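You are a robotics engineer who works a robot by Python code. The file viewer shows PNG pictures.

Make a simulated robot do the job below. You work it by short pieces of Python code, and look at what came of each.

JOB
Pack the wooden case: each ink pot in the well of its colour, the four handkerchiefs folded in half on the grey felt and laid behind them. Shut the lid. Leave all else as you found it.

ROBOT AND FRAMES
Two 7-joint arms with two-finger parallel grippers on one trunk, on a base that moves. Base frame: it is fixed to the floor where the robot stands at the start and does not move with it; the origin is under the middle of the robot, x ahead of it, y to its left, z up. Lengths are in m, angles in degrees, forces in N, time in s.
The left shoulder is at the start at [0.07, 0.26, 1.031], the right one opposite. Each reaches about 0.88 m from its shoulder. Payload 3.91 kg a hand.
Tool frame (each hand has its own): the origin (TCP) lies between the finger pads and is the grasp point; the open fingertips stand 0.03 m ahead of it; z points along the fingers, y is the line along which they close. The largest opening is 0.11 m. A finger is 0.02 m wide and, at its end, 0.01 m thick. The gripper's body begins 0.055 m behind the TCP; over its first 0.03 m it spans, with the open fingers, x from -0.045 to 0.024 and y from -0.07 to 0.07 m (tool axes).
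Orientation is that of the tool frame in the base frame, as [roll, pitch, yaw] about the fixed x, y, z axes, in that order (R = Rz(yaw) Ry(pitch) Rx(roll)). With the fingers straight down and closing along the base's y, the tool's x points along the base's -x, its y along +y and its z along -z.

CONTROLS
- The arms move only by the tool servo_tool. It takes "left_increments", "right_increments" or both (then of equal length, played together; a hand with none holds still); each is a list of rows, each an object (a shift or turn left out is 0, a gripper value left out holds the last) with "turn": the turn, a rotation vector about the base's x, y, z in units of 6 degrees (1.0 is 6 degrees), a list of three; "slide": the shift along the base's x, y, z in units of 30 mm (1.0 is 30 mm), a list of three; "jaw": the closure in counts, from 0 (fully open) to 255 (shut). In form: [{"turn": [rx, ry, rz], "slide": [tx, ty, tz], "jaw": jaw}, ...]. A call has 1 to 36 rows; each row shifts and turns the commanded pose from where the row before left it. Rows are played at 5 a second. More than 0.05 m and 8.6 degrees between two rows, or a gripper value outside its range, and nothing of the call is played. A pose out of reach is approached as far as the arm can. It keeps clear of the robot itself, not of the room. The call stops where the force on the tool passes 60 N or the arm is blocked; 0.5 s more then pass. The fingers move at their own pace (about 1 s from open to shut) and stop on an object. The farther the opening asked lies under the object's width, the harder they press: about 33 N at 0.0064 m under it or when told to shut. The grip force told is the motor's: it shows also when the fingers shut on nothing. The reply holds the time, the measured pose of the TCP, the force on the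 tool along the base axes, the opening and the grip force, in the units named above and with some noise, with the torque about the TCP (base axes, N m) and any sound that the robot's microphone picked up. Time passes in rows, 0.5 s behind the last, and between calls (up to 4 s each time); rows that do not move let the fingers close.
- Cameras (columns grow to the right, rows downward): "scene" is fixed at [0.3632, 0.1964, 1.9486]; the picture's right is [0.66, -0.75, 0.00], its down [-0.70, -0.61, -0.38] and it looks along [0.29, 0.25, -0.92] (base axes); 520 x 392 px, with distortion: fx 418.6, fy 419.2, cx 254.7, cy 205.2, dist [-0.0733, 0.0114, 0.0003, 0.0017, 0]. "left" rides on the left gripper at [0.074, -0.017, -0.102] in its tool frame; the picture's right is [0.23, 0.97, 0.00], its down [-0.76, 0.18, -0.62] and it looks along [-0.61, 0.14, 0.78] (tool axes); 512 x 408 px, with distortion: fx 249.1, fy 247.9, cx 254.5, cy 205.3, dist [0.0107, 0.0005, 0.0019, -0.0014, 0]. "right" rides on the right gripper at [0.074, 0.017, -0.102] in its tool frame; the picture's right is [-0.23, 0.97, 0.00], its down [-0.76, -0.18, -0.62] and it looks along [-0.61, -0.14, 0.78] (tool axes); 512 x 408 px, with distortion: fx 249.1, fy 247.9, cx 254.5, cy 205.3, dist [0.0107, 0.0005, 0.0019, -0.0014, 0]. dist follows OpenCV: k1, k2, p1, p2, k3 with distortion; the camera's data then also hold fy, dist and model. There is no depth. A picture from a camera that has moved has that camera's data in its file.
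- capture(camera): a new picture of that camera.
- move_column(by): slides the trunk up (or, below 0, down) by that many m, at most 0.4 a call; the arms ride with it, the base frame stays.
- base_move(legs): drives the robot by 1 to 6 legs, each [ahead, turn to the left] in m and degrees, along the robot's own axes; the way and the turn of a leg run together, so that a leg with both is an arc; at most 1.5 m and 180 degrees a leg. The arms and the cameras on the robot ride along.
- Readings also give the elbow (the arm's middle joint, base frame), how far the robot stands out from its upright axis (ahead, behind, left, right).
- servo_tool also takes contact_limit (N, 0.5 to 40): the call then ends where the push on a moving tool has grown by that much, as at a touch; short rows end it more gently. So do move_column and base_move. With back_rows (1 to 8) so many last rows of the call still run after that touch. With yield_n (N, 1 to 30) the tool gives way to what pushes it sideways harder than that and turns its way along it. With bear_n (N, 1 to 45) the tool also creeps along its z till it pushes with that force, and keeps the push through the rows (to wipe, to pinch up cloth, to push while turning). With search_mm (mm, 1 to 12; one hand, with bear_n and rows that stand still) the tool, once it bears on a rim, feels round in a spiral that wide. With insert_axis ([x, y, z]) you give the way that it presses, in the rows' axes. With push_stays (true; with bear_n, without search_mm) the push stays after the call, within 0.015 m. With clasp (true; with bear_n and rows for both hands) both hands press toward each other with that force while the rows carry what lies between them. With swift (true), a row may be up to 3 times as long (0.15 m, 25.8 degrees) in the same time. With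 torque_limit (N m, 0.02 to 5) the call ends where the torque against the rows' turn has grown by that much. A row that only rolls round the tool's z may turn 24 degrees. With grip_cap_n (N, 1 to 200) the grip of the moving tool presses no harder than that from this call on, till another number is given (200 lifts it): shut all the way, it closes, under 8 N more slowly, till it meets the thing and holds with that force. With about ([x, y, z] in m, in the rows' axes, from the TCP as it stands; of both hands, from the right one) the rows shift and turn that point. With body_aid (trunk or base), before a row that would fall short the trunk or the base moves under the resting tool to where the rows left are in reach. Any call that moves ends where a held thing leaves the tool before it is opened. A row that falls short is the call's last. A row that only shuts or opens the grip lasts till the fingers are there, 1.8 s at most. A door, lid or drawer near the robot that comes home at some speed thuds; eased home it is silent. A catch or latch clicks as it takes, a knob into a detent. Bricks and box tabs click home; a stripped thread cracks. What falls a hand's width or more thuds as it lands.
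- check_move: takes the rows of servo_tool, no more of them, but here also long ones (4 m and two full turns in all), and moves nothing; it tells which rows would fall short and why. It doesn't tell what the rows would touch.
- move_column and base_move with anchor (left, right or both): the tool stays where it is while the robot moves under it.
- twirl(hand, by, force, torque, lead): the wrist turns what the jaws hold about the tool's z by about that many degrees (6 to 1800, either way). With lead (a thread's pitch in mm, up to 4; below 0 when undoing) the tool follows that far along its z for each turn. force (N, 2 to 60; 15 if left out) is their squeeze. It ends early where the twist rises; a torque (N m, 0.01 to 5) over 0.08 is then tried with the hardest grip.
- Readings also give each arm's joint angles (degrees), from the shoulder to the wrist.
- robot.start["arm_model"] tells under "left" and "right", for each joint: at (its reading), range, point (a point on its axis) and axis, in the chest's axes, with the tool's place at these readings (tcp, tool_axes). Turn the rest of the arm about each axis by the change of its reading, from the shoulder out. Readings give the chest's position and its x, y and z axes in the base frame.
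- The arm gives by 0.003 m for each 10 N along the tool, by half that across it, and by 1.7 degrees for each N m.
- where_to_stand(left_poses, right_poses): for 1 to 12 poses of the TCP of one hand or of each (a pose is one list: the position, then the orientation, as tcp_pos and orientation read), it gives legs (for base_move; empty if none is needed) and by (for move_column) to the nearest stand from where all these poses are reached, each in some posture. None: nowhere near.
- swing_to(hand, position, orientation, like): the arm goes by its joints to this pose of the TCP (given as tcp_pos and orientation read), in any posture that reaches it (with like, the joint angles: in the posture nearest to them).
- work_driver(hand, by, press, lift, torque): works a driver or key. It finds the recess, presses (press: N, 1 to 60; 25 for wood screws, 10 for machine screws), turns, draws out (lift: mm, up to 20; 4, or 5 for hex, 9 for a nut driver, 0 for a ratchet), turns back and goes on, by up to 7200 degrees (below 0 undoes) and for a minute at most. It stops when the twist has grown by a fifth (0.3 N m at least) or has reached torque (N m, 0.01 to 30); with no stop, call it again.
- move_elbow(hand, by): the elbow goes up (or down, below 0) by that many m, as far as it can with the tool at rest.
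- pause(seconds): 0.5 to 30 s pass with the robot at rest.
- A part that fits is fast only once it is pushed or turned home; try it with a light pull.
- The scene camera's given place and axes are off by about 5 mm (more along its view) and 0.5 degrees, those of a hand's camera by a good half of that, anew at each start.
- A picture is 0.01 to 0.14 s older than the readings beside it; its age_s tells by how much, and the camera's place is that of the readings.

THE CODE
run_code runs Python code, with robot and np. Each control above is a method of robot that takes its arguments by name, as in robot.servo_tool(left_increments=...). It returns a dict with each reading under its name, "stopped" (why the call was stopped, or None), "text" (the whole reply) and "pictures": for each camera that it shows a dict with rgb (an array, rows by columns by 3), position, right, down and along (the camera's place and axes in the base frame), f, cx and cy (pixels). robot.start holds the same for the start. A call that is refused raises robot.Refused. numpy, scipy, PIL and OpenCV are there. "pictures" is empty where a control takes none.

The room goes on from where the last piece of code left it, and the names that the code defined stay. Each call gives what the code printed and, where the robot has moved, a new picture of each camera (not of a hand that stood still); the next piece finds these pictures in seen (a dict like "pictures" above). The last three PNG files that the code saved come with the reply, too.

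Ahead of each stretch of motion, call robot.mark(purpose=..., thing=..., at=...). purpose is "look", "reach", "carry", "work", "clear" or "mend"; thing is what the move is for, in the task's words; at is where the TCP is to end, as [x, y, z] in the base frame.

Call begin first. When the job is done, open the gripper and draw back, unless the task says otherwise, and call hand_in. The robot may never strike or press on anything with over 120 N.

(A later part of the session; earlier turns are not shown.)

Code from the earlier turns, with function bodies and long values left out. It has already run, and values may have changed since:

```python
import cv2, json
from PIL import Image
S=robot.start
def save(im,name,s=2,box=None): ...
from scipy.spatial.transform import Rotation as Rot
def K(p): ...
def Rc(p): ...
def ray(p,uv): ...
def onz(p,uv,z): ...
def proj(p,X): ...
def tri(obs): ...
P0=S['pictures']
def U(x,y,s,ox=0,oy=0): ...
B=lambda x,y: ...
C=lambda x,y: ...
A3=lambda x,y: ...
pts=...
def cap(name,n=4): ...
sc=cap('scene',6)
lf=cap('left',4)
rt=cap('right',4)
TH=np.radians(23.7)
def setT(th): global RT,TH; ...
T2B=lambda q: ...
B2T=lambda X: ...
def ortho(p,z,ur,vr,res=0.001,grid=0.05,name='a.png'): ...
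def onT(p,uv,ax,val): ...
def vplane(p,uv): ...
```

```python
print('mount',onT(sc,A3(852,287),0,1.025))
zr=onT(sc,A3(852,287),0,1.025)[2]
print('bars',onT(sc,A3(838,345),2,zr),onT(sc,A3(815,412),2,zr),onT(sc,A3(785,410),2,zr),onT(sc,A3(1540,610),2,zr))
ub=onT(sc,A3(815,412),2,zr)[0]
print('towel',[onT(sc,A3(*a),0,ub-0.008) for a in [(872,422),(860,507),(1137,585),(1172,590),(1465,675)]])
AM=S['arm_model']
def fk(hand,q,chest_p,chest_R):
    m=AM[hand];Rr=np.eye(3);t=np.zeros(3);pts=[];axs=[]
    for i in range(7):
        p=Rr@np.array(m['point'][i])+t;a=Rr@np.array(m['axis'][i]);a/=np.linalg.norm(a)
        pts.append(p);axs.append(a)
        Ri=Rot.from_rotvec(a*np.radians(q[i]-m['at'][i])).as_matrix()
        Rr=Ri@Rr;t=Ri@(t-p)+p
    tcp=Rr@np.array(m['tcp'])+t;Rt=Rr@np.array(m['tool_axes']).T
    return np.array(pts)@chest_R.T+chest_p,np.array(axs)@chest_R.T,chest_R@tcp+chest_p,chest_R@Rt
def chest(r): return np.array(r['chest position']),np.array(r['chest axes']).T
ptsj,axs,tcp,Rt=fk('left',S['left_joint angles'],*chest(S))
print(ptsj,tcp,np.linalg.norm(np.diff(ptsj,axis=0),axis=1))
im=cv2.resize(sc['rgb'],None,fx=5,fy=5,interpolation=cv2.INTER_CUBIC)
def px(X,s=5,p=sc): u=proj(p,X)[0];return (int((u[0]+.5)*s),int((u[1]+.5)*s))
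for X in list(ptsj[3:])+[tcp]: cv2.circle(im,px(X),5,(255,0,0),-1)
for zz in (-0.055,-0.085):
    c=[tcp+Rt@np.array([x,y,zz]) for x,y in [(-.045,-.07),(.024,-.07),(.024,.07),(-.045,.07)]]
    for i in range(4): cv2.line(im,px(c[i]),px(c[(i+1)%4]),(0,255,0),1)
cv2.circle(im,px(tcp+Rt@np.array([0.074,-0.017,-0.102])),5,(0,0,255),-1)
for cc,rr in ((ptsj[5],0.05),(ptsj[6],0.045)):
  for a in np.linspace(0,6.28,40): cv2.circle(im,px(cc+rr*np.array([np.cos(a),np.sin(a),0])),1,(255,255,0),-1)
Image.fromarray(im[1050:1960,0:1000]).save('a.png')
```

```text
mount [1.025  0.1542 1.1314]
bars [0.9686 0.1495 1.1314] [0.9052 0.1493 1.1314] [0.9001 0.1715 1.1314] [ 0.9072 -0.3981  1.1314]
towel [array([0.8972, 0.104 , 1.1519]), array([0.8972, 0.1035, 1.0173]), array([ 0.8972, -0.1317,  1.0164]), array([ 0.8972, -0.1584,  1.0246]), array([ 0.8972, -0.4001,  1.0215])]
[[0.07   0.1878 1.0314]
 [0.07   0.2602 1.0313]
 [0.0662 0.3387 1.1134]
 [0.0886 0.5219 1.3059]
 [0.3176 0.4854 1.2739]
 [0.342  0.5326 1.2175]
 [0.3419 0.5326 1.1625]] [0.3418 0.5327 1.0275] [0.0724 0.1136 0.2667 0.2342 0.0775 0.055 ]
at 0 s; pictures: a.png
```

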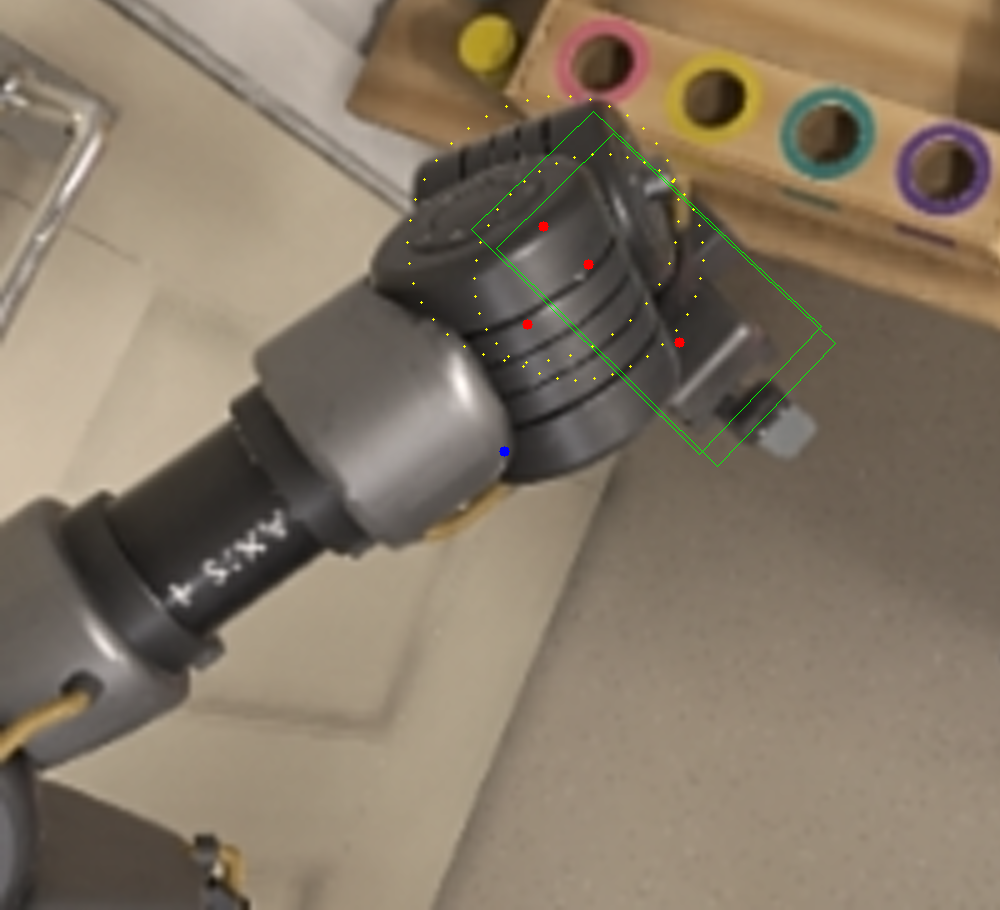

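```python
def circ(p,c,r,n=48): 
    return proj(p,[T2B([c[0]+r*np.cos(a),c[1]+r*np.sin(a),c[2]]) for a in np.linspace(0,2*np.pi,n)])
def overlay(p,box,s,curves,name,gain=1.0):
    im=np.clip(p['rgb'][box[1]:box[3],box[0]:box[2]]*gain,0,255).astype(np.uint8)
    im=cv2.resize(im,None,fx=s,fy=s,interpolation=cv2.INTER_CUBIC)
    for c in curves:
        for q in c: cv2.circle(im,(int((q[0]-box[0]+.5)*s),int((q[1]-box[1]+.5)*s)),1,(0,255,0),-1)
    Image.fromarray(im).save(name)
cs=[]
for uv in [C(1076,326),C(1140,425),C(1043,607)]:
    c=B2T(onz(lf,uv,0.79));print(c)
    cs+=[circ(lf,c,0.0165),circ(lf,c-[0,0,0.045],0.0165)]
overlay(lf,(400,120,500,280),7,cs,'a.png',1.4)
cs=[]
for uv in [C(296,482),C(478,456),C(868,401)]:
    c=B2T(onz(lf,uv,0.811));print(c)
    cs+=[circ(lf,c,0.0175),circ(lf,c-[0,0,0.025],0.0175)]
overlay(lf,(225,150,425,230),7,cs,'b.png',1.4)
print('handle',onT(sc,A3(62,705),1,0.66),onT(sc,A3(0,830),1,0.66),onT(sc,A3(10,680),1,0.72))
r=robot.check_move(left_increments=[{'slide':[3,3,-3]}]);print(r)
```

```text
[0.6876 0.6206 0.79  ]
[0.7408 0.6591 0.79  ]
[0.8444 0.6486 0.79  ]
[0.692  0.3184 0.811 ]
[0.6923 0.3913 0.811 ]
[0.6931 0.5376 0.811 ]
handle [0.5373 0.66   1.0223] [0.4322 0.66   1.0182] [0.5441 0.72   1.0121]
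{'stopped': None, 'text': 'every row is in reach', 'every row is in reach': '', 'pictures': {}}
at 0 s; pictures: scene, a.png, b.png
```

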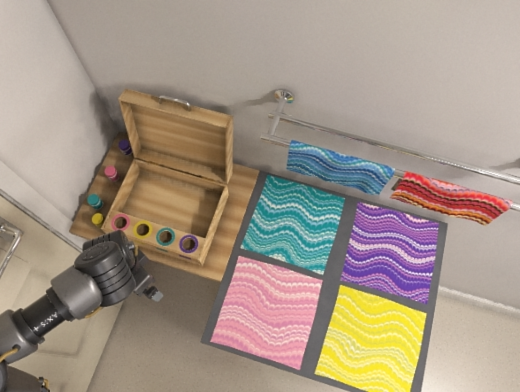

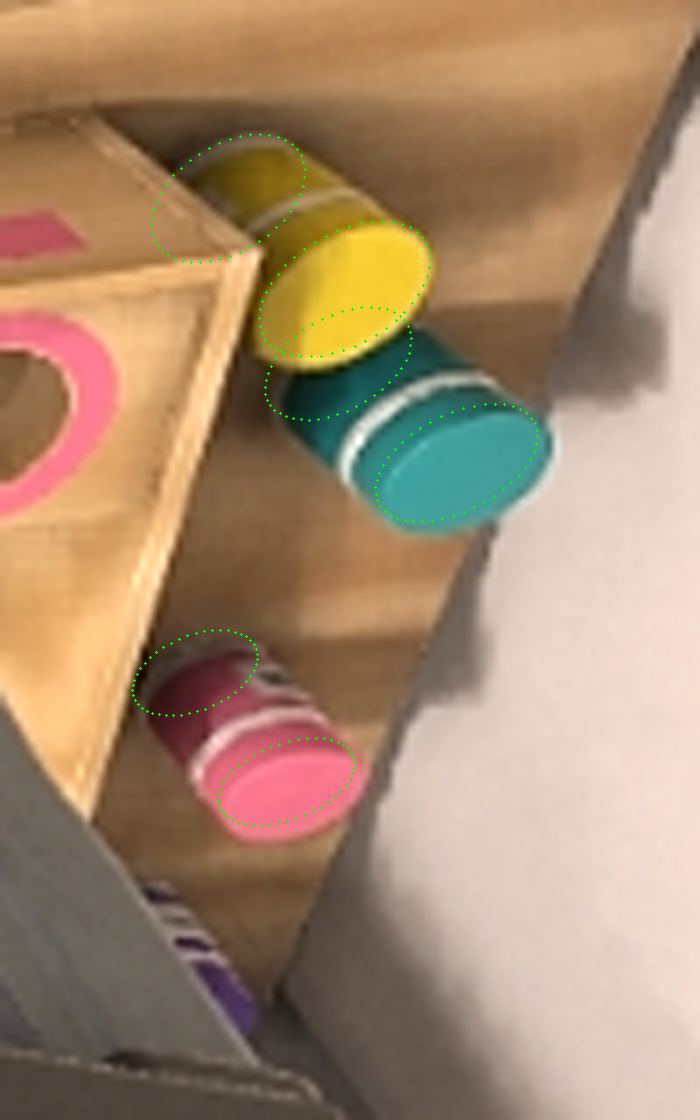

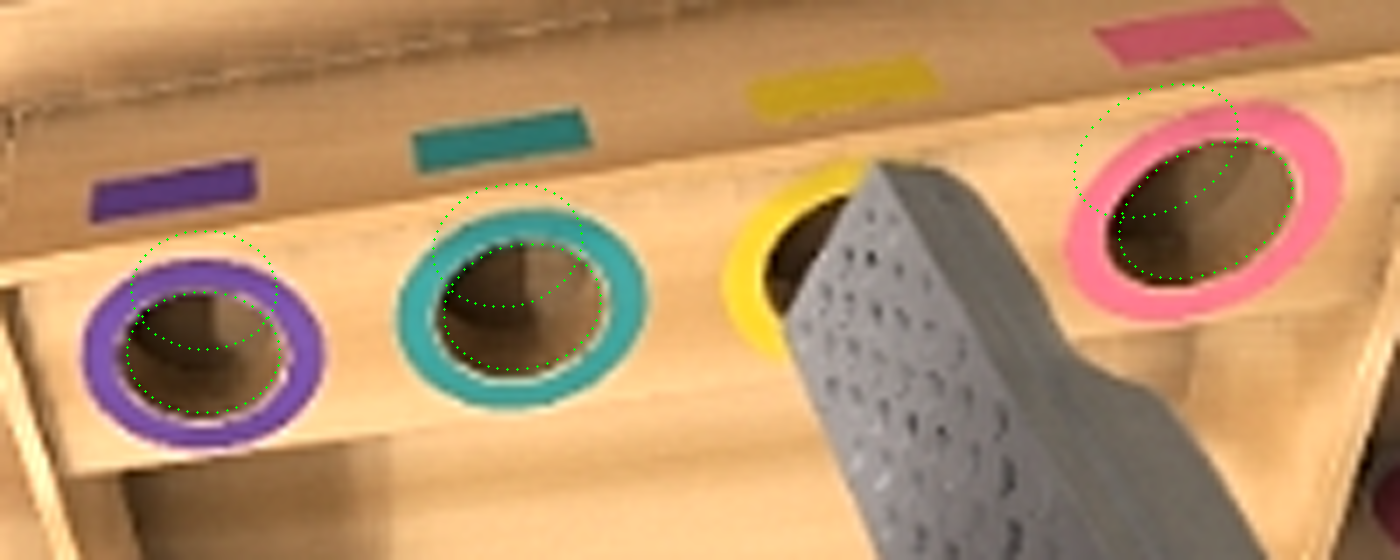

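```python
from scipy.optimize import least_squares
def Rz(a): return Rot.from_euler('z',a,degrees=True).as_matrix()
def Ry(a): return Rot.from_euler('y',a,degrees=True).as_matrix()
def Rx(a): return Rot.from_euler('x',a,degrees=True).as_matrix()
R0=np.diag([-1.,1,-1])
def ori(az,tilt,spin=0):
    # table axes: fingers lean by tilt toward azimuth az; spin 0 = camera on the near/low side
    return Rz(az)@Ry(-tilt)@R0@Rz(spin)
for h in AM:
    AM[h]['P']=np.array(AM[h]['point']);a=np.array(AM[h]['axis']);AM[h]['A']=a/np.linalg.norm(a,axis=1)[:,None]
def rod(a,t):
    Kx=np.array([[0,-a[2],a[1]],[a[2],0,-a[0]],[-a[1],a[0],0]]);return np.eye(3)+np.sin(t)*Kx+(1-np.cos(t))*Kx@Kx
def fk(hand,q,cp,cR):
    m=AM[hand];Rr=cR.copy();t=np.array(cp,float);pts=[];axs=[]
    for i in range(7):
        p=Rr@m['P'][i]+t;a=Rr@m['A'][i];pts.append(p);axs.append(a)
        Ri=rod(a,np.radians(q[i]-m['at'][i]));Rr=Ri@Rr;t=Ri@(t-p)+p
    return np.array(pts),np.array(axs),Rr@np.array(m['tcp'])+t,Rr@np.array(m['tool_axes']).T
def ik(hand,p,R,cp,cR,q0,it=60,qref=None,w=0.0):
    q=np.array(q0,float);rg=np.array(AM[hand]['range']);lo=rg[:,0]+2;hi=rg[:,1]-2
    for k in range(it):
        P,A,t,Rt=fk(hand,q,cp,cR)
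        e=np.r_[p-t,0.25*Rot.from_matrix(R@Rt.T).as_rotvec()]
        if np.linalg.norm(e)<2e-4 and (w==0 or k>15): break
        J=np.vstack([np.cross(A,t-P).T,0.25*A.T]);act=np.ones(7)
        for _ in range(3):
            Ja=J*act;Jp=Ja.T@np.linalg.inv(Ja@Ja.T+1e-4*np.eye(6));dq=Jp@e
            if w: dq+=act*((np.eye(7)-Jp@Ja)@(np.radians(qref-q)*w*act))
            bad=((q<=lo)&(dq<0))|((q>=hi)&(dq>0))
            if not bad.any(): break
            act[bad]=0
        dq=np.degrees(dq);dq*=min(1,15/max(1e-9,np.abs(dq).max()));q=np.clip(q+dq,lo,hi)
    return q,np.linalg.norm(e)
LIDA=100
def boxes():
    b={'lwall':([-2,.726,0],[2,2,3]),'arch':([.6,.705,0],[.67,2,3]),'dhandle':([.39,.645,.99],[.56,2,1.05]),'bwall':([1.022,-3,0],[2,2,3]),
    'felt':([.45,-.4,.70],[1.01,.205,.746]),'side':([.63,.2,.70],[1.01,.705,.746]),
    'cF':([.658,.272,.745],[.725,.58,.815]),'cL':([.658,.574,.745],[.9,.58,.815]),'cR':([.658,.272,.745],[.9,.278,.815]),'cB':([.893,.272,.745],[.9,.58,.815]),
    'rail':([.885,-.5,1.01],[1.03,.18,1.155])}
    return b
def dbox(X,lo,hi):
    d=np.maximum(np.array(lo)-X,X-np.array(hi));return np.linalg.norm(np.maximum(d,0),axis=1)+np.minimum(d.max(1),0)
def dists(X,extra={}):
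    o={k:dbox(X,*v) for k,v in {**boxes(),**extra}.items()}
    if LIDA is not None:
        a=np.radians(LIDA);e1=np.array([-np.cos(a),0,np.sin(a)]);e2=np.array([np.sin(a),0,np.cos(a)])
        Y=X-[.898,0,.815];L=np.stack([Y@e1,Y[:,1],Y@e2],1)
        o['lid']=np.minimum.reduce([dbox(L,[0,.272,.04],[.242,.58,.046]),dbox(L,[0,.272,0],[.242,.278,.046]),dbox(L,[0,.574,0],[.242,.58,.046]),dbox(L,[.236,.272,0],[.242,.58,.046]),dbox(L,[0,.272,0],[.006,.58,.046])])
    return o
def handpts(hand,w=0.06):
    o=[]
    for x in np.linspace(-.045,.024,4):
        for y in np.linspace(-.07,.07,8):
            for z in (-.055,-.085,-.11): o.append(('body',[x,y,z],0))
    for s in (-1,1):
        for z in np.linspace(-.055,.03,9):
            for x in (-.01,.01):
                for t in (0,.01 if z>0.005 else .017): o.append(('fing',[x*(1 if z>0 else 1.2),s*(w/2+t),z],0))
    sg=-1 if hand=='left' else 1
    o+=[('cam',[.078,sg*.017,-.112],.026),('cam',[.05,sg*.01,-.125],.025)]
    o+=[('wr',[0,0,z],.05) for z in (-.135,-.16)]+[('wr',[0,0,-.19],.058)]
    return np.array([a[0] for a in o]),np.array([a[1] for a in o]),np.array([a[2] for a in o])
def clear(hand,p,R,w=0.06,P=None,extra={},top=3,skip=()):
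    n,X,r=handpts(hand,w);X=X@R.T+p
    if P is not None:
        for i,j,rr,nm in ((1,3,.065,'upper'),(3,4,.055,'fore'),(4,5,.055,'wr5')):
            Y=np.linspace(P[i],P[j],7);X=np.vstack([X,Y]);r=np.r_[r,[rr]*7];n=np.r_[n,[nm]*7]
    res=[]
    for k,d in dists(X,extra).items():
        if k in skip: continue
        d=d-r;i=d.argmin();res.append((round(float(d[i]),3),k,str(n[i])))
    return sorted(res)[:top]
print('purple',B2T(onz(sc,B(384,446),0.79)),'pink',B2T(onz(sc,B(302,605),0.79)))
pots={'yellow':[.687,.619],'teal':[.741,.658],'pink':[.845,.648],'purple':[.943,.645]}
def gpose(G,R,d=0.02): return np.array(G,float)-d*R[:,2]
for k,c in pots.items():
    out=[]
    for az in (0,15,30,45,60,75,90):
        for tilt in (0,10,20,30,40,50):
            for spin in (0,180):
                R=ori(az,tilt,spin);p=gpose([c[0],c[1],.784],R)
                cl=clear('left',p,R,0.055,skip=('side',),top=2);out.append((cl[0][0],az,tilt,spin,cl))
    out.sort(key=lambda a:-a[0]);print(k)
    for o in out[:9]: print('  ',o[1:])
```

```text
purple [0.9461 0.6449 0.79  ] pink [0.8455 0.6464 0.79  ]
yellow
   (90, 0, 0, [(0.027, 'cF', 'fing'), (0.027, 'cL', 'fing')])
   (90, 10, 0, [(0.022, 'cF', 'fing'), (0.022, 'cL', 'fing')])
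   (75, 0, 0, [(0.016, 'cF', 'fing'), (0.016, 'cL', 'fing')])
   (90, 20, 0, [(0.014, 'cF', 'fing'), (0.014, 'cL', 'fing')])
   (90, 20, 180, [(0.014, 'cF', 'fing'), (0.014, 'cL', 'fing')])
   (75, 10, 0, [(0.011, 'cF', 'fing'), (0.011, 'cL', 'fing')])
   (75, 10, 180, [(0.007, 'arch', 'cam'), (0.011, 'cF', 'fing')])
   (90, 30, 0, [(0.007, 'cF', 'fing'), (0.007, 'cL', 'fing')])
   (90, 30, 180, [(0.007, 'cF', 'fing'), (0.007, 'cL', 'fing')])
teal
   (90, 20, 0, [(0.03, 'arch', 'body'), (0.043, 'cF', 'body')])
   (90, 30, 0, [(0.029, 'cF', 'cam'), (0.03, 'cL', 'body')])
   (75, 30, 0, [(0.018, 'cF', 'cam'), (0.022, 'cL', 'body')])
   (90, 10, 0, [(0.016, 'arch', 'body'), (0.037, 'lwall', 'body')])
   (60, 20, 0, [(0.015, 'arch', 'body'), (0.019, 'lwall', 'body')])
   (60, 30, 0, [(0.015, 'arch', 'body'), (0.018, 'cF', 'cam')])
   (75, 20, 0, [(0.015, 'arch', 'body'), (0.034, 'cL', 'body')])
   (45, 30, 0, [(0.014, 'arch', 'body'), (0.017, 'lwall', 'body')])
   (90, 20, 180, [(0.014, 'lwall', 'cam'), (0.026, 'cF', 'body')])
pink
   (90, 10, 0, [(0.022, 'lid', 'body'), (0.047, 'lwall', 'body')])
   (90, 0, 0, [(0.02, 'lwall', 'wr'), (0.027, 'lid', 'cam')])
   (45, 20, 180, [(0.019, 'cL', 'fing'), (0.02, 'lwall', 'cam')])
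   (30, 20, 180, [(0.017, 'cL', 'fing'), (0.019, 'lwall', 'body')])
   (45, 20, 0, [(0.017, 'lwall', 'body'), (0.019, 'cL', 'fing')])
   (60, 30, 0, [(0.017, 'cL', 'fing'), (0.017, 'lid', 'body')])
   (60, 10, 0, [(0.016, 'lwall', 'body'), (0.017, 'lid', 'body')])
   (60, 20, 0, [(0.016, 'lid', 'body'), (0.024, 'cL', 'fing')])
   (60, 20, 180, [(0.016, 'lid', 'body'), (0.019, 'lwall', 'cam')])
purple
   (15, 30, 180, [(0.001, 'lid', 'body'), (0.011, 'cL', 'body')])
   (15, 20, 180, [(0.0, 'lid', 'body'), (0.014, 'lwall', 'body')])
   (15, 30, 0, [(0.0, 'lid', 'body'), (0.013, 'lwall', 'body')])
   (15, 50, 180, [(-0.0, 'cL', 'body'), (0.001, 'cB', 'body')])
   (0, 0, 0, [(-0.001, 'lid', 'body'), (0.011, 'lwall', 'body')])
   (0, 10, 0, [(-0.001, 'lid', 'body'), (0.011, 'lwall', 'body')])
   (0, 10, 180, [(-0.001, 'bwall', 'cam'), (-0.001, 'lid', 'body')])
   (0, 20, 0, [(-0.001, 'lid', 'body'), (0.011, 'lwall', 'body')])
   (0, 20, 180, [(-0.001, 'lid', 'body'), (0.011, 'lwall', 'body')])
at 0 s; pictures: none, as the robot has not moved
```

```python
def pose(r,h): return np.array(r[h+'_tcp_pos']),Rot.from_euler('xyz',r[h+'_orientation'],degrees=True).as_matrix()
def totool(p,r,h):
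    t,R=pose(r,h);q=dict(p)
    q['position']=R.T@(p['position']-t)
    for k in ('right','down','along'): q[k]=R.T@p[k]
    return q
lt=totool(P0['left'],S,'left');rtt=totool(P0['right'],S,'right')
print(lt['position'],rtt['position'])
for n,(a,b) in {'screw1':((276,748),(217,912)),'screw2':((552,787),(428,882)),'screw3':((1118,865),(1017,798)),'screw4':((1320,895),(1303,760)),
 'plateF-':((215,660),(195,843)),'plateF+':((1335,828),(1365,670)),'plateB-':((45,860),(52,1048)),'tip-':((490,400),(487,523)),'tip+':((1052,520),(1053,402)),'tip-far':((492,490),(524,595)),'led':((996,1165),(787,1183))}.items():
    print(n,*tri([(lt,A3(*a)),(rtt,A3(*b))]))
def onax(p,uv,ax,val):
    o,d=ray(p,uv);return o+d*(val-o[ax])/d[ax]
for n,a in {'carrier1':(135,627),'carrier2':(62,692),'carrier3':(5,800),'body':(0,950),'body2':(1536,1085),'f1':(340,460),'f2':(175,625),'f3':(440,397)}.items(): print(n,onax(lt,A3(*a),0,0.024),onax(lt,A3(*a),0,0.01))
```

```text
[ 0.0731 -0.0166 -0.1025] [ 0.0732  0.0169 -0.1034]
screw1 [ 0.0281 -0.0396 -0.0694] [0.0009, 0.0009]
screw2 [ 0.0272 -0.0216 -0.0688] [0.0009, 0.0009]
screw3 [ 0.0252  0.0249 -0.067 ] [0.0011, 0.0011]
screw4 [ 0.0246  0.0451 -0.0666] [0.0011, 0.0011]
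plateF- [ 0.0276 -0.0475 -0.0616] [0.0006, 0.0006]
plateF+ [ 0.0221  0.0556 -0.0564] [0.0014, 0.0014]
plateB- [ 0.0278 -0.047  -0.0788] [0.0009, 0.0009]
tip- [ 0.0147 -0.0497  0.0165] [0.0007, 0.0007]
tip+ [0.0129 0.0537 0.0208] [0.0005, 0.0005]
tip-far [-0.0007 -0.0486  0.0138] [0.0006, 0.0006]
led [ 0.0272  0.0073 -0.0899] [0.0012, 0.0012]
carrier1 [ 0.024  -0.0574 -0.0552] [ 0.01   -0.069  -0.0418]
carrier2 [ 0.024  -0.0576 -0.0628] [ 0.01   -0.0693 -0.0515]
carrier3 [ 0.024  -0.0547 -0.072 ] [ 0.01   -0.0656 -0.0633]
body [ 0.024  -0.0485 -0.0811] [ 0.01   -0.0575 -0.075 ]
body2 [ 0.024   0.0557 -0.0792] [ 0.01    0.0763 -0.0726]
f1 [ 0.024  -0.0548 -0.0243] [ 0.01   -0.0658 -0.0021]
f2 [ 0.024  -0.055  -0.0543] [ 0.01   -0.0659 -0.0406]
f3 [ 0.024  -0.0508 -0.0035] [ 0.01   -0.0605  0.0247]
at 0 s; pictures: none, as the robot has not moved
```

```python
def handpts(hand,w=0.06):
    o=[];hw=max(.058,w/2+.016)
    for x in np.linspace(-.045,.024,4):
        for y in np.linspace(-hw,hw,8):
            for z in (-.055,-.085,-.11): o.append(('body',[x,y,z],0))
    for s in (-1,1):
        for z in np.linspace(-.055,.03,9):
            for x in (-.01,.01):
                for t in (0,.01 if z>0.005 else .014): o.append(('fing',[x*(1 if z>0 else 1.2),s*(w/2+t),z],0))
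    sg=-1 if hand=='left' else 1
    o+=[('cam',[.078,sg*.017,-.112],.026),('cam',[.05,sg*.01,-.125],.025)]
    o+=[('wr',[0,0,z],.05) for z in (-.135,-.16)]+[('wr',[0,0,-.19],.058)]
    return np.array([a[0] for a in o]),np.array([a[1] for a in o]),np.array([a[2] for a in o])
rng=np.random.default_rng(0)
def sols(hand,p,R,stand,zc=1.031,n=25):
    cp=np.array([stand[0],stand[1],zc]);cR=Rz(stand[2]);rg=np.array(AM[hand]['range']);out=[]
    for i in range(n):
        q0=rg[:,0]+(rg[:,1]-rg[:,0])*rng.random(7)
        q,e=ik(hand,p,R,cp,cR,q0)
        if e<1e-3:
            P=fk(hand,q,cp,cR)[0];out.append((q,P))
    out.sort(key=lambda a:a[1][3][2]);return out
def show(hand,p,R,stand,zc=1.031,n=25,skip=('side',),m=4):
    o=sols(hand,p,R,stand,zc,n)
    if not o: print('   none');return
    for i in sorted(set(np.linspace(0,len(o)-1,m).astype(int))):
        q,P=o[i];print('  ',np.round(q).astype(int),'elb',np.round(P[3],2),clear(hand,p,R,0.055,P,skip=skip,top=2))
pots['purple']=[.946,.645]
wells={'purple':[.692,.3185],'teal':[.6923,.3913],'yellow':[.6927,.4643],'pink':[.693,.537]}
st=(0.16,0.15,0)
for k,c,o in [('yellow',pots['yellow'],(90,5,0)),('teal',pots['teal'],(85,20,0)),('pink',pots['pink'],(80,12,0)),('purple',pots['purple'],(8,35,180)),('purple',pots['purple'],(8,35,0)),('wy',wells['yellow'],(90,5,0)),('wpu',wells['purple'],(8,35,180))]:
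    R=ori(*o);p=gpose([c[0],c[1],.784 if k[0]!='w' else .83],R);print(k,o);show('left',p,R,st)
```

```text
yellow (90, 5, 0)
   [ 98 -10  95  91  81   9 -81] elb [0.6  0.37 1.08] [(0.024, 'cF', 'fing'), (0.024, 'cL', 'fing')]
   [ 111   52 -118   91  -82    8 -143] elb [0.47 0.69 1.11] [(-0.029, 'lwall', 'upper'), (-0.02, 'dhandle', 'upper')]
   [ -50  145   14   97  -42   24 -129] elb [0.49 0.62 1.21] [(0.024, 'cF', 'fing'), (0.024, 'cL', 'fing')]
   [ 125    4  145   98   25   27 -102] elb [0.55 0.45 1.22] [(0.024, 'cF', 'fing'), (0.024, 'cL', 'fing')]
teal (85, 20, 0)
   [ 86 -11  78  77  82   1 -70] elb [0.61 0.37 1.01] [(0.029, 'arch', 'body'), (0.04, 'cL', 'body')]
   [ 87 -11  79  77  81   1 -71] elb [0.61 0.37 1.02] [(0.029, 'arch', 'body'), (0.04, 'cL', 'body')]
   [ 114   39 -136   79  -74    7 -149] elb [0.52 0.63 1.14] [(0.021, 'dhandle', 'upper'), (0.029, 'arch', 'body')]
   [ -62  145   33   81  -66   12 -145] elb [0.53 0.61 1.16] [(0.029, 'arch', 'body'), (0.039, 'dhandle', 'fore')]
pink (80, 12, 0)
   [  60   20   -1   55    0 -111   64] elb [0.55 0.54 0.88] [(0.02, 'lid', 'body'), (0.04, 'lwall', 'body')]
   [  60   20   -1   55    0 -111   63] elb [0.55 0.54 0.88] [(0.02, 'lid', 'body'), (0.04, 'lwall', 'body')]
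   [  67   20  -22   41   55 -111   19] elb [0.57 0.53 0.92] [(0.02, 'lid', 'body'), (0.04, 'lwall', 'body')]
   [ 97  14 122  22  72  41 -53] elb [0.59 0.53 1.06] [(0.02, 'lid', 'body'), (0.04, 'lwall', 'body')]
purple (8, 35, 180)
   [  58   18   16   52  -26  -77 -170] elb [0.55 0.54 0.87] [(0.002, 'lid', 'body'), (0.005, 'cL', 'body')]
   [ 90   4  93  38  59 -17  60] elb [0.6  0.47 1.03] [(0.002, 'lid', 'body'), (0.005, 'cL', 'body')]
   [ 102   34 -134   50  -35   12  -52] elb [0.55 0.61 1.08] [(-0.017, 'dhandle', 'upper'), (0.002, 'lid', 'body')]
   [104  11 145  51  33  12  18] elb [0.59 0.5  1.1 ] [(0.002, 'lid', 'body'), (0.005, 'cL', 'body')]
purple (8, 35, 0)
   [ 58  13  19  55   3 -79 -19] elb [0.56 0.5  0.86] [(0.001, 'lid', 'body'), (0.017, 'cB', 'body')]
   [ 61  23   8  47 -43 -71  30] elb [0.55 0.56 0.89] [(0.001, 'lid', 'body'), (0.016, 'lwall', 'fore')]
   [ 70   5  35  43  51 -65 -74] elb [0.59 0.46 0.93] [(0.001, 'lid', 'body'), (0.017, 'cB', 'body')]
   [  94   37 -107   44  -48    2  110] elb [0.55 0.61 1.04] [(-0.034, 'dhandle', 'upper'), (0.001, 'lid', 'body')]
wy (90, 5, 0)
   [ 114   36 -114  100  -82   15 -119] elb [0.53 0.61 1.15] [(0.004, 'cF', 'fing'), (0.042, 'dhandle', 'upper')]
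   [ -63  145   62  101  -78   17 -118] elb [0.53 0.6  1.16] [(0.004, 'cF', 'fing'), (0.052, 'dhandle', 'upper')]
   [ -63  145   61  101  -78   17 -118] elb [0.53 0.6  1.16] [(0.004, 'cF', 'fing'), (0.053, 'dhandle', 'upper')]
   [130 -18 145 105  37  28 -82] elb [0.53 0.31 1.25] [(0.004, 'cF', 'fing'), (0.099, 'cL', 'fing')]
wpu (8, 35, 180)
   [ 113   19 -111  127  -82  -23   27] elb [0.57 0.5  1.16] [(0.001, 'cF', 'fing'), (0.003, 'cR', 'fing')]
   [ 113   18 -112  127  -81  -23   27] elb [0.57 0.5  1.17] [(0.001, 'cF', 'fing'), (0.003, 'cR', 'fing')]
   [ 114   18 -113  128  -79  -22   27] elb [0.57 0.5  1.17] [(0.001, 'cF', 'fing'), (0.003, 'cR', 'fing')]
   [ 134    2 -145  128  -43  -20   29] elb [0.52 0.41 1.27] [(0.001, 'cF', 'fing'), (0.003, 'cR', 'fing')]
at 0 s; pictures: none, as the robot has not moved
```

```python
QD=np.array([45,10,0,70,0,-95,0.])
def test(hand,p,R,stand,zc,q0=QD,skip=('side',),w=.055):
    cp=np.array([stand[0],stand[1],zc]);cR=Rz(stand[2])
    q,e=ik(hand,p,R,cp,cR,q0,it=100);P=fk(hand,q,cp,cR)[0]
    return np.round(q).astype(int),round(e,4),np.round(P[3],2),clear(hand,p,R,w,P,skip=skip,top=2)
for zc in (1.2,1.25):
  st=(0.17,0.08,-12);print(zc)
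  for k,c,z,o in [('yellow',pots['yellow'],.784,(90,15,0)),('yellow up',pots['yellow'],.87,(90,15,0)),('teal',pots['teal'],.784,(85,20,0)),('teal up',pots['teal'],.87,(85,20,0)),('pink',pots['pink'],.784,(70,17,0)),('purple',pots['purple'],.784,(5,32,0)),('wy',wells['yellow'],.87,(20,15,0)),('wt',wells['teal'],.87,(10,20,0)),('wpu',wells['purple'],.87,(0,32,0))]:
    R=ori(*o);p=gpose([c[0],c[1],z],R);print('  ',k,*test('left',p,R,st,zc))
out=[]
for az in (-5,0,3,6,9,12,15):
    for tilt in (10,20,25,30,35,40):
        R=ori(az,tilt,0);p=gpose([.946,.645,.784],R,0.022)
        cl=clear('left',p,R,0.055,skip=('side',),top=3);out.append((cl[0][0],az,tilt,cl))
for o in sorted(out,key=lambda a:-a[0])[:8]: print(o)
```

```text
1.2
   yellow [   8   29   22   95   24 -112   53] 0.0 [0.41 0.5  0.88] [(0.018, 'cF', 'fing'), (0.018, 'cL', 'fing')]
   yellow up [  13   23   38  103   -8 -113   66] 0.0482 [0.42 0.46 0.87] [(0.053, 'cF', 'fing'), (0.053, 'cL', 'fing')]
   teal [  17   33   15   80   32 -103   41] 0.0001 [0.45 0.5  0.91] [(0.029, 'arch', 'body'), (0.04, 'cL', 'body')]
   teal up [  21   33   27   89    0 -113   60] 0.0069 [0.47 0.51 0.92] [(0.029, 'arch', 'body'), (0.046, 'lwall', 'body')]
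   pink [ 36  30  16  55  23 -89  29] 0.0 [0.54 0.47 0.96] [(0.02, 'lid', 'body'), (0.032, 'cL', 'fing')]
   purple [ 46  30  42  37 -10 -61 -24] 0.0 [0.57 0.47 1.  ] [(0.004, 'lid', 'body'), (0.02, 'cB', 'body')]
   wy [  13    3   36  123   -8 -113    2] 0.045 [0.4  0.33 0.84] [(0.043, 'cF', 'fing'), (0.085, 'cL', 'fing')]
   wt [   9    4   22  129    0 -113    0] 0.0296 [0.38 0.34 0.83] [(0.042, 'cF', 'fing'), (0.086, 'cR', 'fing')]
   wpu [   5    5    8  135    5 -109    1] 0.0 [0.36 0.34 0.83] [(0.041, 'cF', 'fing'), (0.041, 'cR', 'fing')]
1.25
   yellow [   8   28   18   88   36 -105   44] 0.0 [0.4  0.48 0.93] [(0.018, 'cF', 'fing'), (0.018, 'cL', 'fing')]
   yellow up [  10   27   29   99   10 -113   59] 0.0174 [0.41 0.48 0.93] [(0.053, 'cF', 'fing'), (0.053, 'cL', 'fing')]
   teal [ 17  29  17  74  32 -94  40] 0.0002 [0.45 0.48 0.95] [(0.029, 'arch', 'body'), (0.04, 'cL', 'body')]
   teal up [  17   36   14   84   31 -109   42] 0.0002 [0.46 0.52 0.97] [(0.029, 'arch', 'body'), (0.046, 'lwall', 'body')]
   pink [ 37  28  19  47  21 -80  30] 0.0 [0.55 0.46 1.01] [(0.02, 'lid', 'body'), (0.032, 'cL', 'fing')]
   purple [ 53  35  40  11  -5 -43 -31] 0.0002 [0.59 0.5  1.09] [(0.004, 'lid', 'body'), (0.02, 'cB', 'body')]
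   wy [  10    6   31  118    0 -113    0] 0.0127 [0.4  0.36 0.89] [(0.043, 'cF', 'fing'), (0.085, 'cL', 'fing')]
   wt [   6    7   17  124    8 -113   -2] 0.0001 [0.37 0.36 0.88] [(0.042, 'cF', 'fing'), (0.086, 'cR', 'fing')]
   wpu [  0   3   8 130   5 -98   0] 0.0 [0.33 0.34 0.87] [(0.041, 'cF', 'fing'), (0.041, 'cR', 'fing')]
(0.009, -5, 40, [(0.009, 'lid', 'body'), (0.011, 'lwall', 'wr'), (0.018, 'cL', 'body')])
(0.008, -5, 35, [(0.008, 'lid', 'body'), (0.012, 'lwall', 'wr'), (0.022, 'cL', 'body')])
(0.007, -5, 25, [(0.007, 'lid', 'body'), (0.015, 'lwall', 'wr'), (0.03, 'cB', 'fing')])
(0.007, -5, 30, [(0.007, 'lid', 'body'), (0.014, 'lwall', 'wr'), (0.027, 'cL', 'body')])
(0.007, 0, 10, [(0.007, 'lid', 'body'), (0.023, 'lwall', 'body'), (0.037, 'cB', 'fing')])
(0.007, 0, 20, [(0.007, 'lid', 'body'), (0.023, 'lwall', 'body'), (0.031, 'cB', 'fing')])
(0.007, 0, 25, [(0.007, 'lid', 'body'), (0.023, 'lwall', 'body'), (0.029, 'cB', 'fing')])
(0.007, 0, 30, [(0.007, 'lid', 'body'), (0.023, 'lwall', 'body'), (0.025, 'cB', 'body')])
at 0 s; pictures: none, as the robot has not moved
```

```python
last=S
def stand(r):
    x,y,h=r['robot x, y, heading'];q=B2T([x,y,0]);return np.array([q[0],q[1],h-np.degrees(TH)])
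def chestT(r):
    cp,cR=chest(r);return B2T(cp),RT.T@cR
def poseT(r,h):
    p,R=pose(r,h);return B2T(p),RT.T@R
st0=stand(S);print(st0)
Rtk=ori(35+st0[2],30,0);ptk=Rz(st0[2])@np.array([.45,.32,0])+[0,0,.91]
q,e=ik('left',ptk,Rtk,np.array([0,0,1.28]),Rz(st0[2]),np.array([0,10,0,110,0,-100,30.]),it=100,qref=np.array([0,14,0,110,0,-100,30.]),w=0.2);print(q,e,ptk)
qtk=q
q0=np.array(S['left_joint angles'])
for s in np.linspace(0,1,11):
    P,A,t,R=fk('left',q0+(q-q0)*s,np.array([0,0,1.28]),Rz(st0[2]));print(round(s,1),t,P[3],clear('left',t,R,.11,P,top=2))
```

```text
[  0.0022   0.0007 -23.9   ]
[   4.1026   19.5425  -11.6985  127.3938   -8.0145 -107.3536   56.8101] 0.00016115097660754268 [0.5411 0.1102 0.91  ]
0.0 [0.5282 0.3483 1.2763] [0.2921 0.441  1.5547] [(0.22, 'lwall', 'upper'), (0.289, 'arch', 'body')]
0.1 [0.5726 0.3492 1.2139] [0.3144 0.4861 1.4957] [(0.175, 'lwall', 'upper'), (0.275, 'arch', 'body')]
0.2 [0.6119 0.3326 1.1579] [0.3321 0.5189 1.4277] [(0.142, 'lwall', 'upper'), (0.258, 'arch', 'fore')]
0.3 [0.644  0.3053 1.1122] [0.3445 0.538  1.3536] [(0.123, 'lwall', 'upper'), (0.238, 'lid', 'fing')]
0.4 [0.6673 0.2746 1.0769] [0.351  0.5426 1.2766] [(0.118, 'lwall', 'upper'), (0.187, 'dhandle', 'upper')]
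0.5 [0.6806 0.2462 1.0488] [0.3514 0.5326 1.1997] [(0.126, 'dhandle', 'upper'), (0.128, 'lwall', 'upper')]
0.6 [0.6823 0.2224 1.0231] [0.3457 0.5083 1.1264] [(0.098, 'dhandle', 'upper'), (0.153, 'lwall', 'upper')]
0.7 [0.6705 0.2015 0.9955] [0.3341 0.4707 1.0596] [(0.118, 'dhandle', 'upper'), (0.163, 'cF', 'fing')]
0.8 [0.6435 0.179  0.9648] [0.3171 0.4215 1.0021] [(0.13, 'cF', 'fing'), (0.13, 'cR', 'fing')]
0.9 [0.6002 0.1497 0.934 ] [0.2952 0.3628 0.9565] [(0.119, 'cF', 'fing'), (0.119, 'cR', 'fing')]
1.0 [0.5411 0.1103 0.91  ] [0.2694 0.297  0.9245] [(0.133, 'felt', 'fing'), (0.16, 'cF', 'fing')]
at 0 s; pictures: none, as the robot has not moved
```

```python
def brief(r,hands=('left',)):
    global last
    last=r
    print('stopped:',r['stopped'],'| t',r.get('time_s'),'stand',stand(r),'zc',r['chest position'][2], '| sound' , [l for l in r['text'].split('\n') if 'sound' in l or 'heard' in l])
    for h in hands:
        p,R=poseT(r,h);P=fk(h,r[h+'_joint angles'],*chestT(r))[0]
        print(' ',h,'p',p,'zax',np.round(R[:,2],3),'F',np.round(B2T(r[h+'_contact_force']),1),'w',r[h+'_width'],'g',r[h+'_finger_force'],'q',r[h+'_joint angles'],'elb',np.round(P[3],2))
def eul(RTab): return Rot.from_matrix(RT@RTab).as_euler('xyz',degrees=True).tolist()
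def mark(purpose,thing,p): robot.mark(purpose=purpose,thing=thing,at=[round(float(x),4) for x in T2B(p)])
mark('reach','yellow ink pot',ptk)
r=robot.move_column(by=0.25);brief(r,('left','right'))
r=robot.swing_to(hand='left',position=T2B(ptk).tolist(),orientation=eul(Rtk),like=qtk.tolist());brief(r);print(r['text'])
```

```text
stopped: None | t 3.7 stand [  0.0022   0.0007 -23.9   ] zc 1.2812 | sound []
  left p [0.5274 0.3504 1.2768] zax [-0.001 -0.002 -1.   ] F [ 0.1 -0.   0.1] w 0.1099 g 0.1 q [2.6, 136.2, -0.6, 111.4, -71.7, 43.3, 117.3] elb [0.29 0.44 1.56]
  right p [ 0.3047 -0.0876  1.2771] zax [ 0.  0. -1.] F [ 0.2 -0.3 -0.2] w 0.1099 g 0.1 q [136.6, -2.7, -85.2, 110.7, -71.2, 43.4, -147.0] elb [ 0.21 -0.32  1.56]
stopped: None | t 8.1 stand [  0.0022   0.0007 -23.9   ] zc 1.2814 | sound []
  left p [0.5411 0.1101 0.9099] zax [ 0.491  0.1   -0.865] F [-0.1 -0.1  0.6] w 0.1099 g 0.1 q [4.3, 19.8, -12.4, 127.1, -8.4, -107.3, 57.6] elb [0.27 0.3  0.93]
time_s: 8.1
left_tcp_pos: [0.4512, 0.3183, 0.9099]
left_orientation: [179.7, 30.1, -145.4]
left_contact_force: [-0.1, -0.1, 0.6]
left_ft_torque: [-0.01, 0.03, 0.0]
left_width: 0.1099
left_finger_force: 0.1
left_joint angles: [4.3, 19.8, -12.4, 127.1, -8.4, -107.3, 57.6]
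left_elbow: [0.127, 0.382, 0.927]
right_tcp_pos: [0.3144, 0.042, 1.2777]
right_orientation: [180.0, 0.0, 179.9]
right_contact_force: [0.3, -0.1, -0.2]
right_ft_torque: [0.02, 0.05, 0.0]
right_width: 0.1099
right_finger_force: 0.1
right_joint angles: [136.6, -2.7, -85.2, 110.6, -71.2, 43.5, -147.0]
right_elbow: [0.327, -0.212, 1.557]
trunk travel left (down, up): [-0.791, 0.149]
robot x, y, heading: [0.0017, 0.0015, -0.2]
stands out: [0.51, 0.28, 0.45, 0.32]
chest position: [0.0003, 0.0, 1.2814]
chest axes: [[1.0, 0.0, -0.0002], [0.0, 1.0, 0.0], [0.0002, 0.0, 1.0]]
at 8 s; pictures: scene, right, left
```

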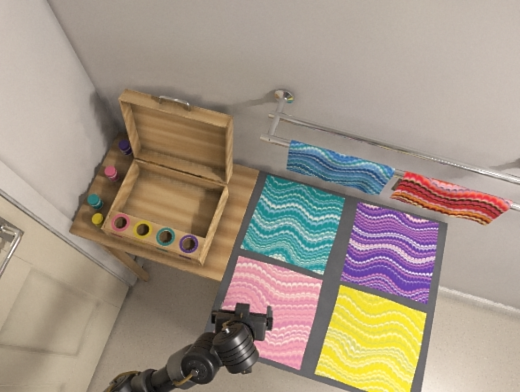

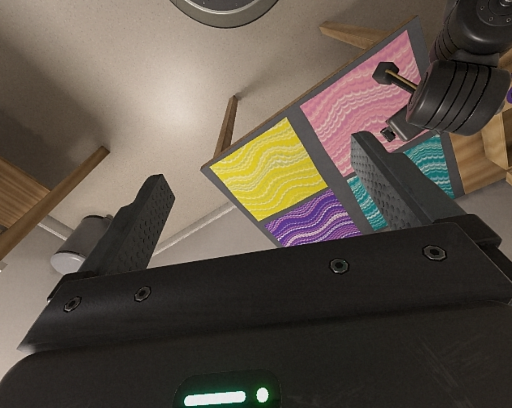

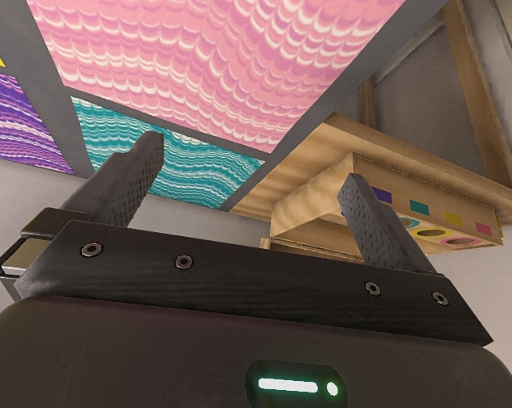

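```python
sc1=cap('scene',4); lf1=cap('left',3); rt1=cap('right',3); r1=last
def drawhand(im,p,r,h,s,box):
    t,R=pose(r,h)
    def px(X): u=proj(p,X)[0];return (int((u[0]-box[0]+.5)*s),int((u[1]-box[1]+.5)*s))
    for zz in (-0.055,-0.085,-0.11):
        c=[t+R@np.array([x,y,zz]) for x,y in [(-.045,-.058),(.024,-.058),(.024,.058),(-.045,.058)]]
        for i in range(4): cv2.line(im,px(c[i]),px(c[(i+1)%4]),(0,255,0),1)
    w=r[h+'_width']/2
    for y in (-w,w): cv2.circle(im,px(t+R@np.array([0,y,.03])),4,(255,0,0),-1)
box=(170,285,300,392);im=cv2.resize(np.clip(sc1['rgb'][box[1]:box[3],box[0]:box[2]]*1.5,0,255).astype(np.uint8),None,fx=8,fy=8,interpolation=cv2.INTER_CUBIC)
drawhand(im,sc1,last,'left',8,box);Image.fromarray(im).save('a.png')
save(np.clip(rt1['rgb']*1.5,0,255).astype(np.uint8),'b.png',6,(360,0,512,170))
def sim(legs,s):
    x,y,h=s;o=[]
    for d,a in legs:
        for i in range(20):
            hm=np.radians(h+a/40);x+=d/20*np.cos(hm);y+=d/20*np.sin(hm);h+=a/20;o.append((x,y,h))
    return np.array(o)
def f(z): return sim([[0.03,z[0]],[z[1],0],[0.02,z[2]]],stand(last))[-1]-[0.168,0.08,-12]
z=least_squares(f,[50,.14,-38]).x;print(z)
legs=[[0.03,z[0]],[z[1],0],[0.02,z[2]]]
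```

```text
[ 55.9697   0.1391 -44.0697]
at 8 s; pictures: a.png, b.png
```

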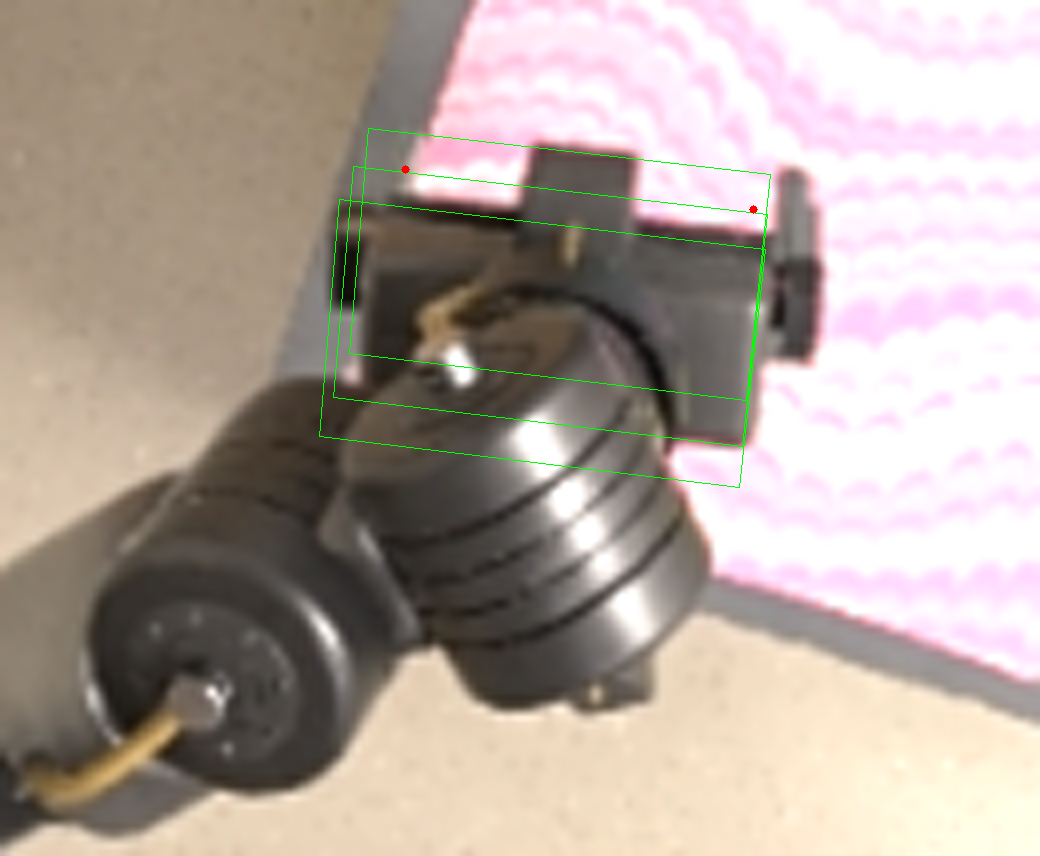

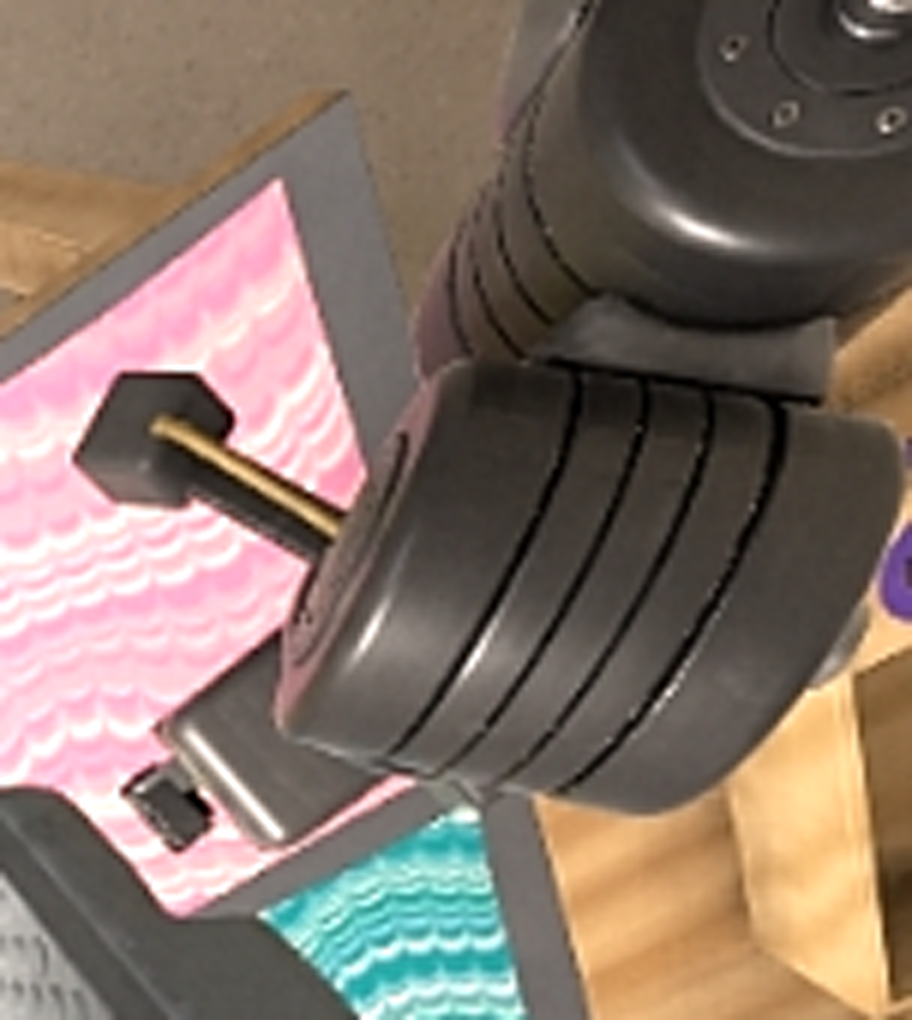

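```python
mark('reach','yellow ink pot',[.675,.30,.91])
r=robot.base_move(legs=[[0.03,55.9],[0.139,0],[0.02,-44.0]]);brief(r,('left','right'))
```

```text
stopped: None | t 14.1 stand [  0.1627   0.0782 -11.6   ] zc 1.2814 | sound []
  left p [0.6698 0.3004 0.9093] zax [ 0.456  0.202 -0.867] F [-0.3 -0.6  0.4] w 0.1099 g 0.2 q [4.4, 19.8, -12.4, 127.0, -8.3, -107.4, 57.6] elb [0.37 0.43 0.93]
  right p [0.4808 0.0571 1.2771] zax [-0.002  0.    -1.   ] F [ 0.3  0.5 -0.2] w 0.1099 g 0.1 q [136.6, -2.7, -85.2, 110.7, -71.2, 43.4, -146.9] elb [ 0.44 -0.19  1.56]
at 14 s; pictures: scene, right, left
```

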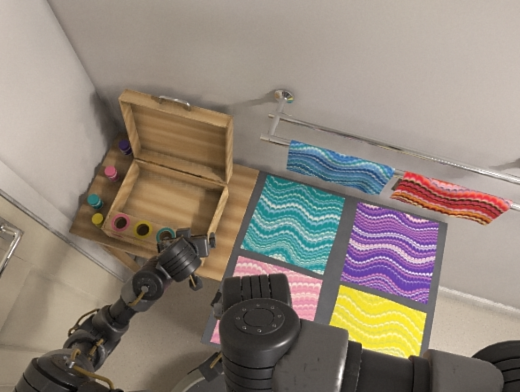

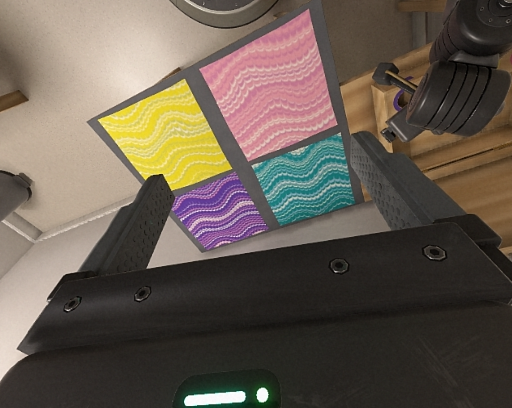

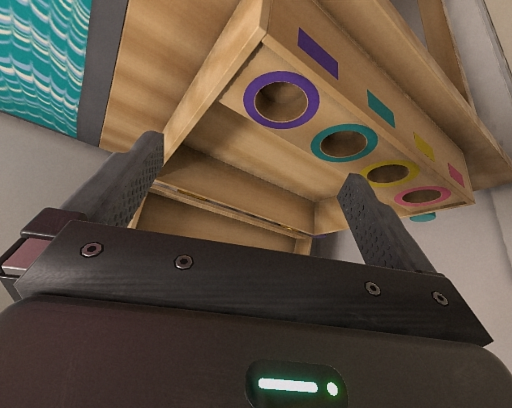

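```python
from scipy.spatial.transform import Slerp
from scipy.interpolate import PchipInterpolator
lf2=cap('left',3); rt2=cap('right',3); r2=last
def jaw(w): return int(np.clip(round(255*(1-w/0.11)),0,255))
def path(p0,R0_,wps,vmax=0.035,amax=7.5,n=None,ease=True):
    # wps: list of (p,R,w or None); returns list of (p,R,w) samples on a smooth path
    ps=[np.array(p0,float)]+[np.array(w[0],float) for w in wps];Rs=[R0_]+[w[1] for w in wps]
    seg=[max(np.linalg.norm(ps[i+1]-ps[i])/vmax,np.degrees(Rot.from_matrix(Rs[i+1]@Rs[i].T).magnitude())/amax,1e-3) for i in range(len(wps))]
    s=np.r_[0,np.cumsum(seg)]
    if n is None: n=int(np.ceil(s[-1]*1.12+(1 if ease else 0)))
    wt=np.ones(n)
    if ease and n>=3: wt[0]=.6;wt[-1]=.45
    t=np.cumsum(wt)/wt.sum()*s[-1];t[-1]=s[-1]
    f=PchipInterpolator(s,np.array(ps)) if len(ps)>2 else (lambda x: ps[0]+(ps[1]-ps[0])*x/s[-1])
    sl=Slerp(s,Rot.from_matrix(np.array(Rs)));out=[]
    for x in t:
        i=min(len(wps)-1,max(0,np.searchsorted(s,x)-1))
        out.append((f(x),sl(min(x,s[-1])).as_matrix(),wps[i][2] if len(wps[i])>2 else None))
    return out
def rows(p0,R0_,smp):
    o=[];p=np.array(p0);R=R0_
    for q,Q,w in smp:
        d={'slide':(T2B(q-p)/0.03).tolist(),'turn':(RT@Rot.from_matrix(Q@R.T).as_rotvec(degrees=True)/6).tolist()}
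        if w is not None: d['jaw']=jaw(w)
        o.append(d);p=q;R=Q
    return o
def simarm(h,smp,w=.055,skip=('side',),extra={}):
    q=np.array(last[h+'_joint angles']);cp,cR=chestT(last);worst=(9,);em=0
    for p,R,ww in smp:
        q,e=ik(h,p,R,cp,cR,q);P=fk(h,q,cp,cR)[0];em=max(em,e)
        c=clear(h,p,R,w if ww is None else max(ww,.0),P,skip=skip,top=1,extra=extra)[0]
        if c[0]<worst[0]: worst=c
    return worst,round(em,4),np.round(q)
def plan(h,wps,**k):
    p0,R0_=poseT(last,h);smp=path(p0,R0_,wps,**k);return rows(p0,R0_,smp),smp
def go(h,wps,dry=False,kw={},skip=('side',),**k):
    rw,smp=plan(h,wps,**k);c=robot.check_move(**{h+'_increments':rw})['text']
    print(len(rw),'rows;',simarm(h,smp,skip=skip),c)
    if dry or 'every row is in reach' not in c: print('not moved');return None
    r=robot.servo_tool(**{h+'_increments':rw},**kw);brief(r,(h,));return r
Ry_=ori(90,15,0);py=gpose([*pots['yellow'],.784],Ry_)
pre=py-0.075*Ry_[:,2];print(pre)
mark('reach','yellow ink pot',pre)
r=go('left',[([.68,.48,.905],ori(65,22,0),.06),(pre,Ry_,.06)])
```

```text
[0.687  0.5944 0.8758]
12 rows; ((0.032, 'cF', 'fing'), np.float64(0.0067), array([  11.,   24.,   28.,   95.,    2., -111.,   67.])) every row is in reach
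stopped: None | t 17.1 stand [  0.1626   0.0783 -11.6   ] zc 1.2814 | sound []
  left p [0.6861 0.5946 0.8766] zax [ 0.003  0.257 -0.966] F [-0.2  0.1  0.4] w 0.0599 g 0.0 q [10.0, 25.7, 23.5, 95.1, 12.9, -111.3, 61.2] elb [0.4  0.47 0.96]
at 17 s; pictures: scene, left
```

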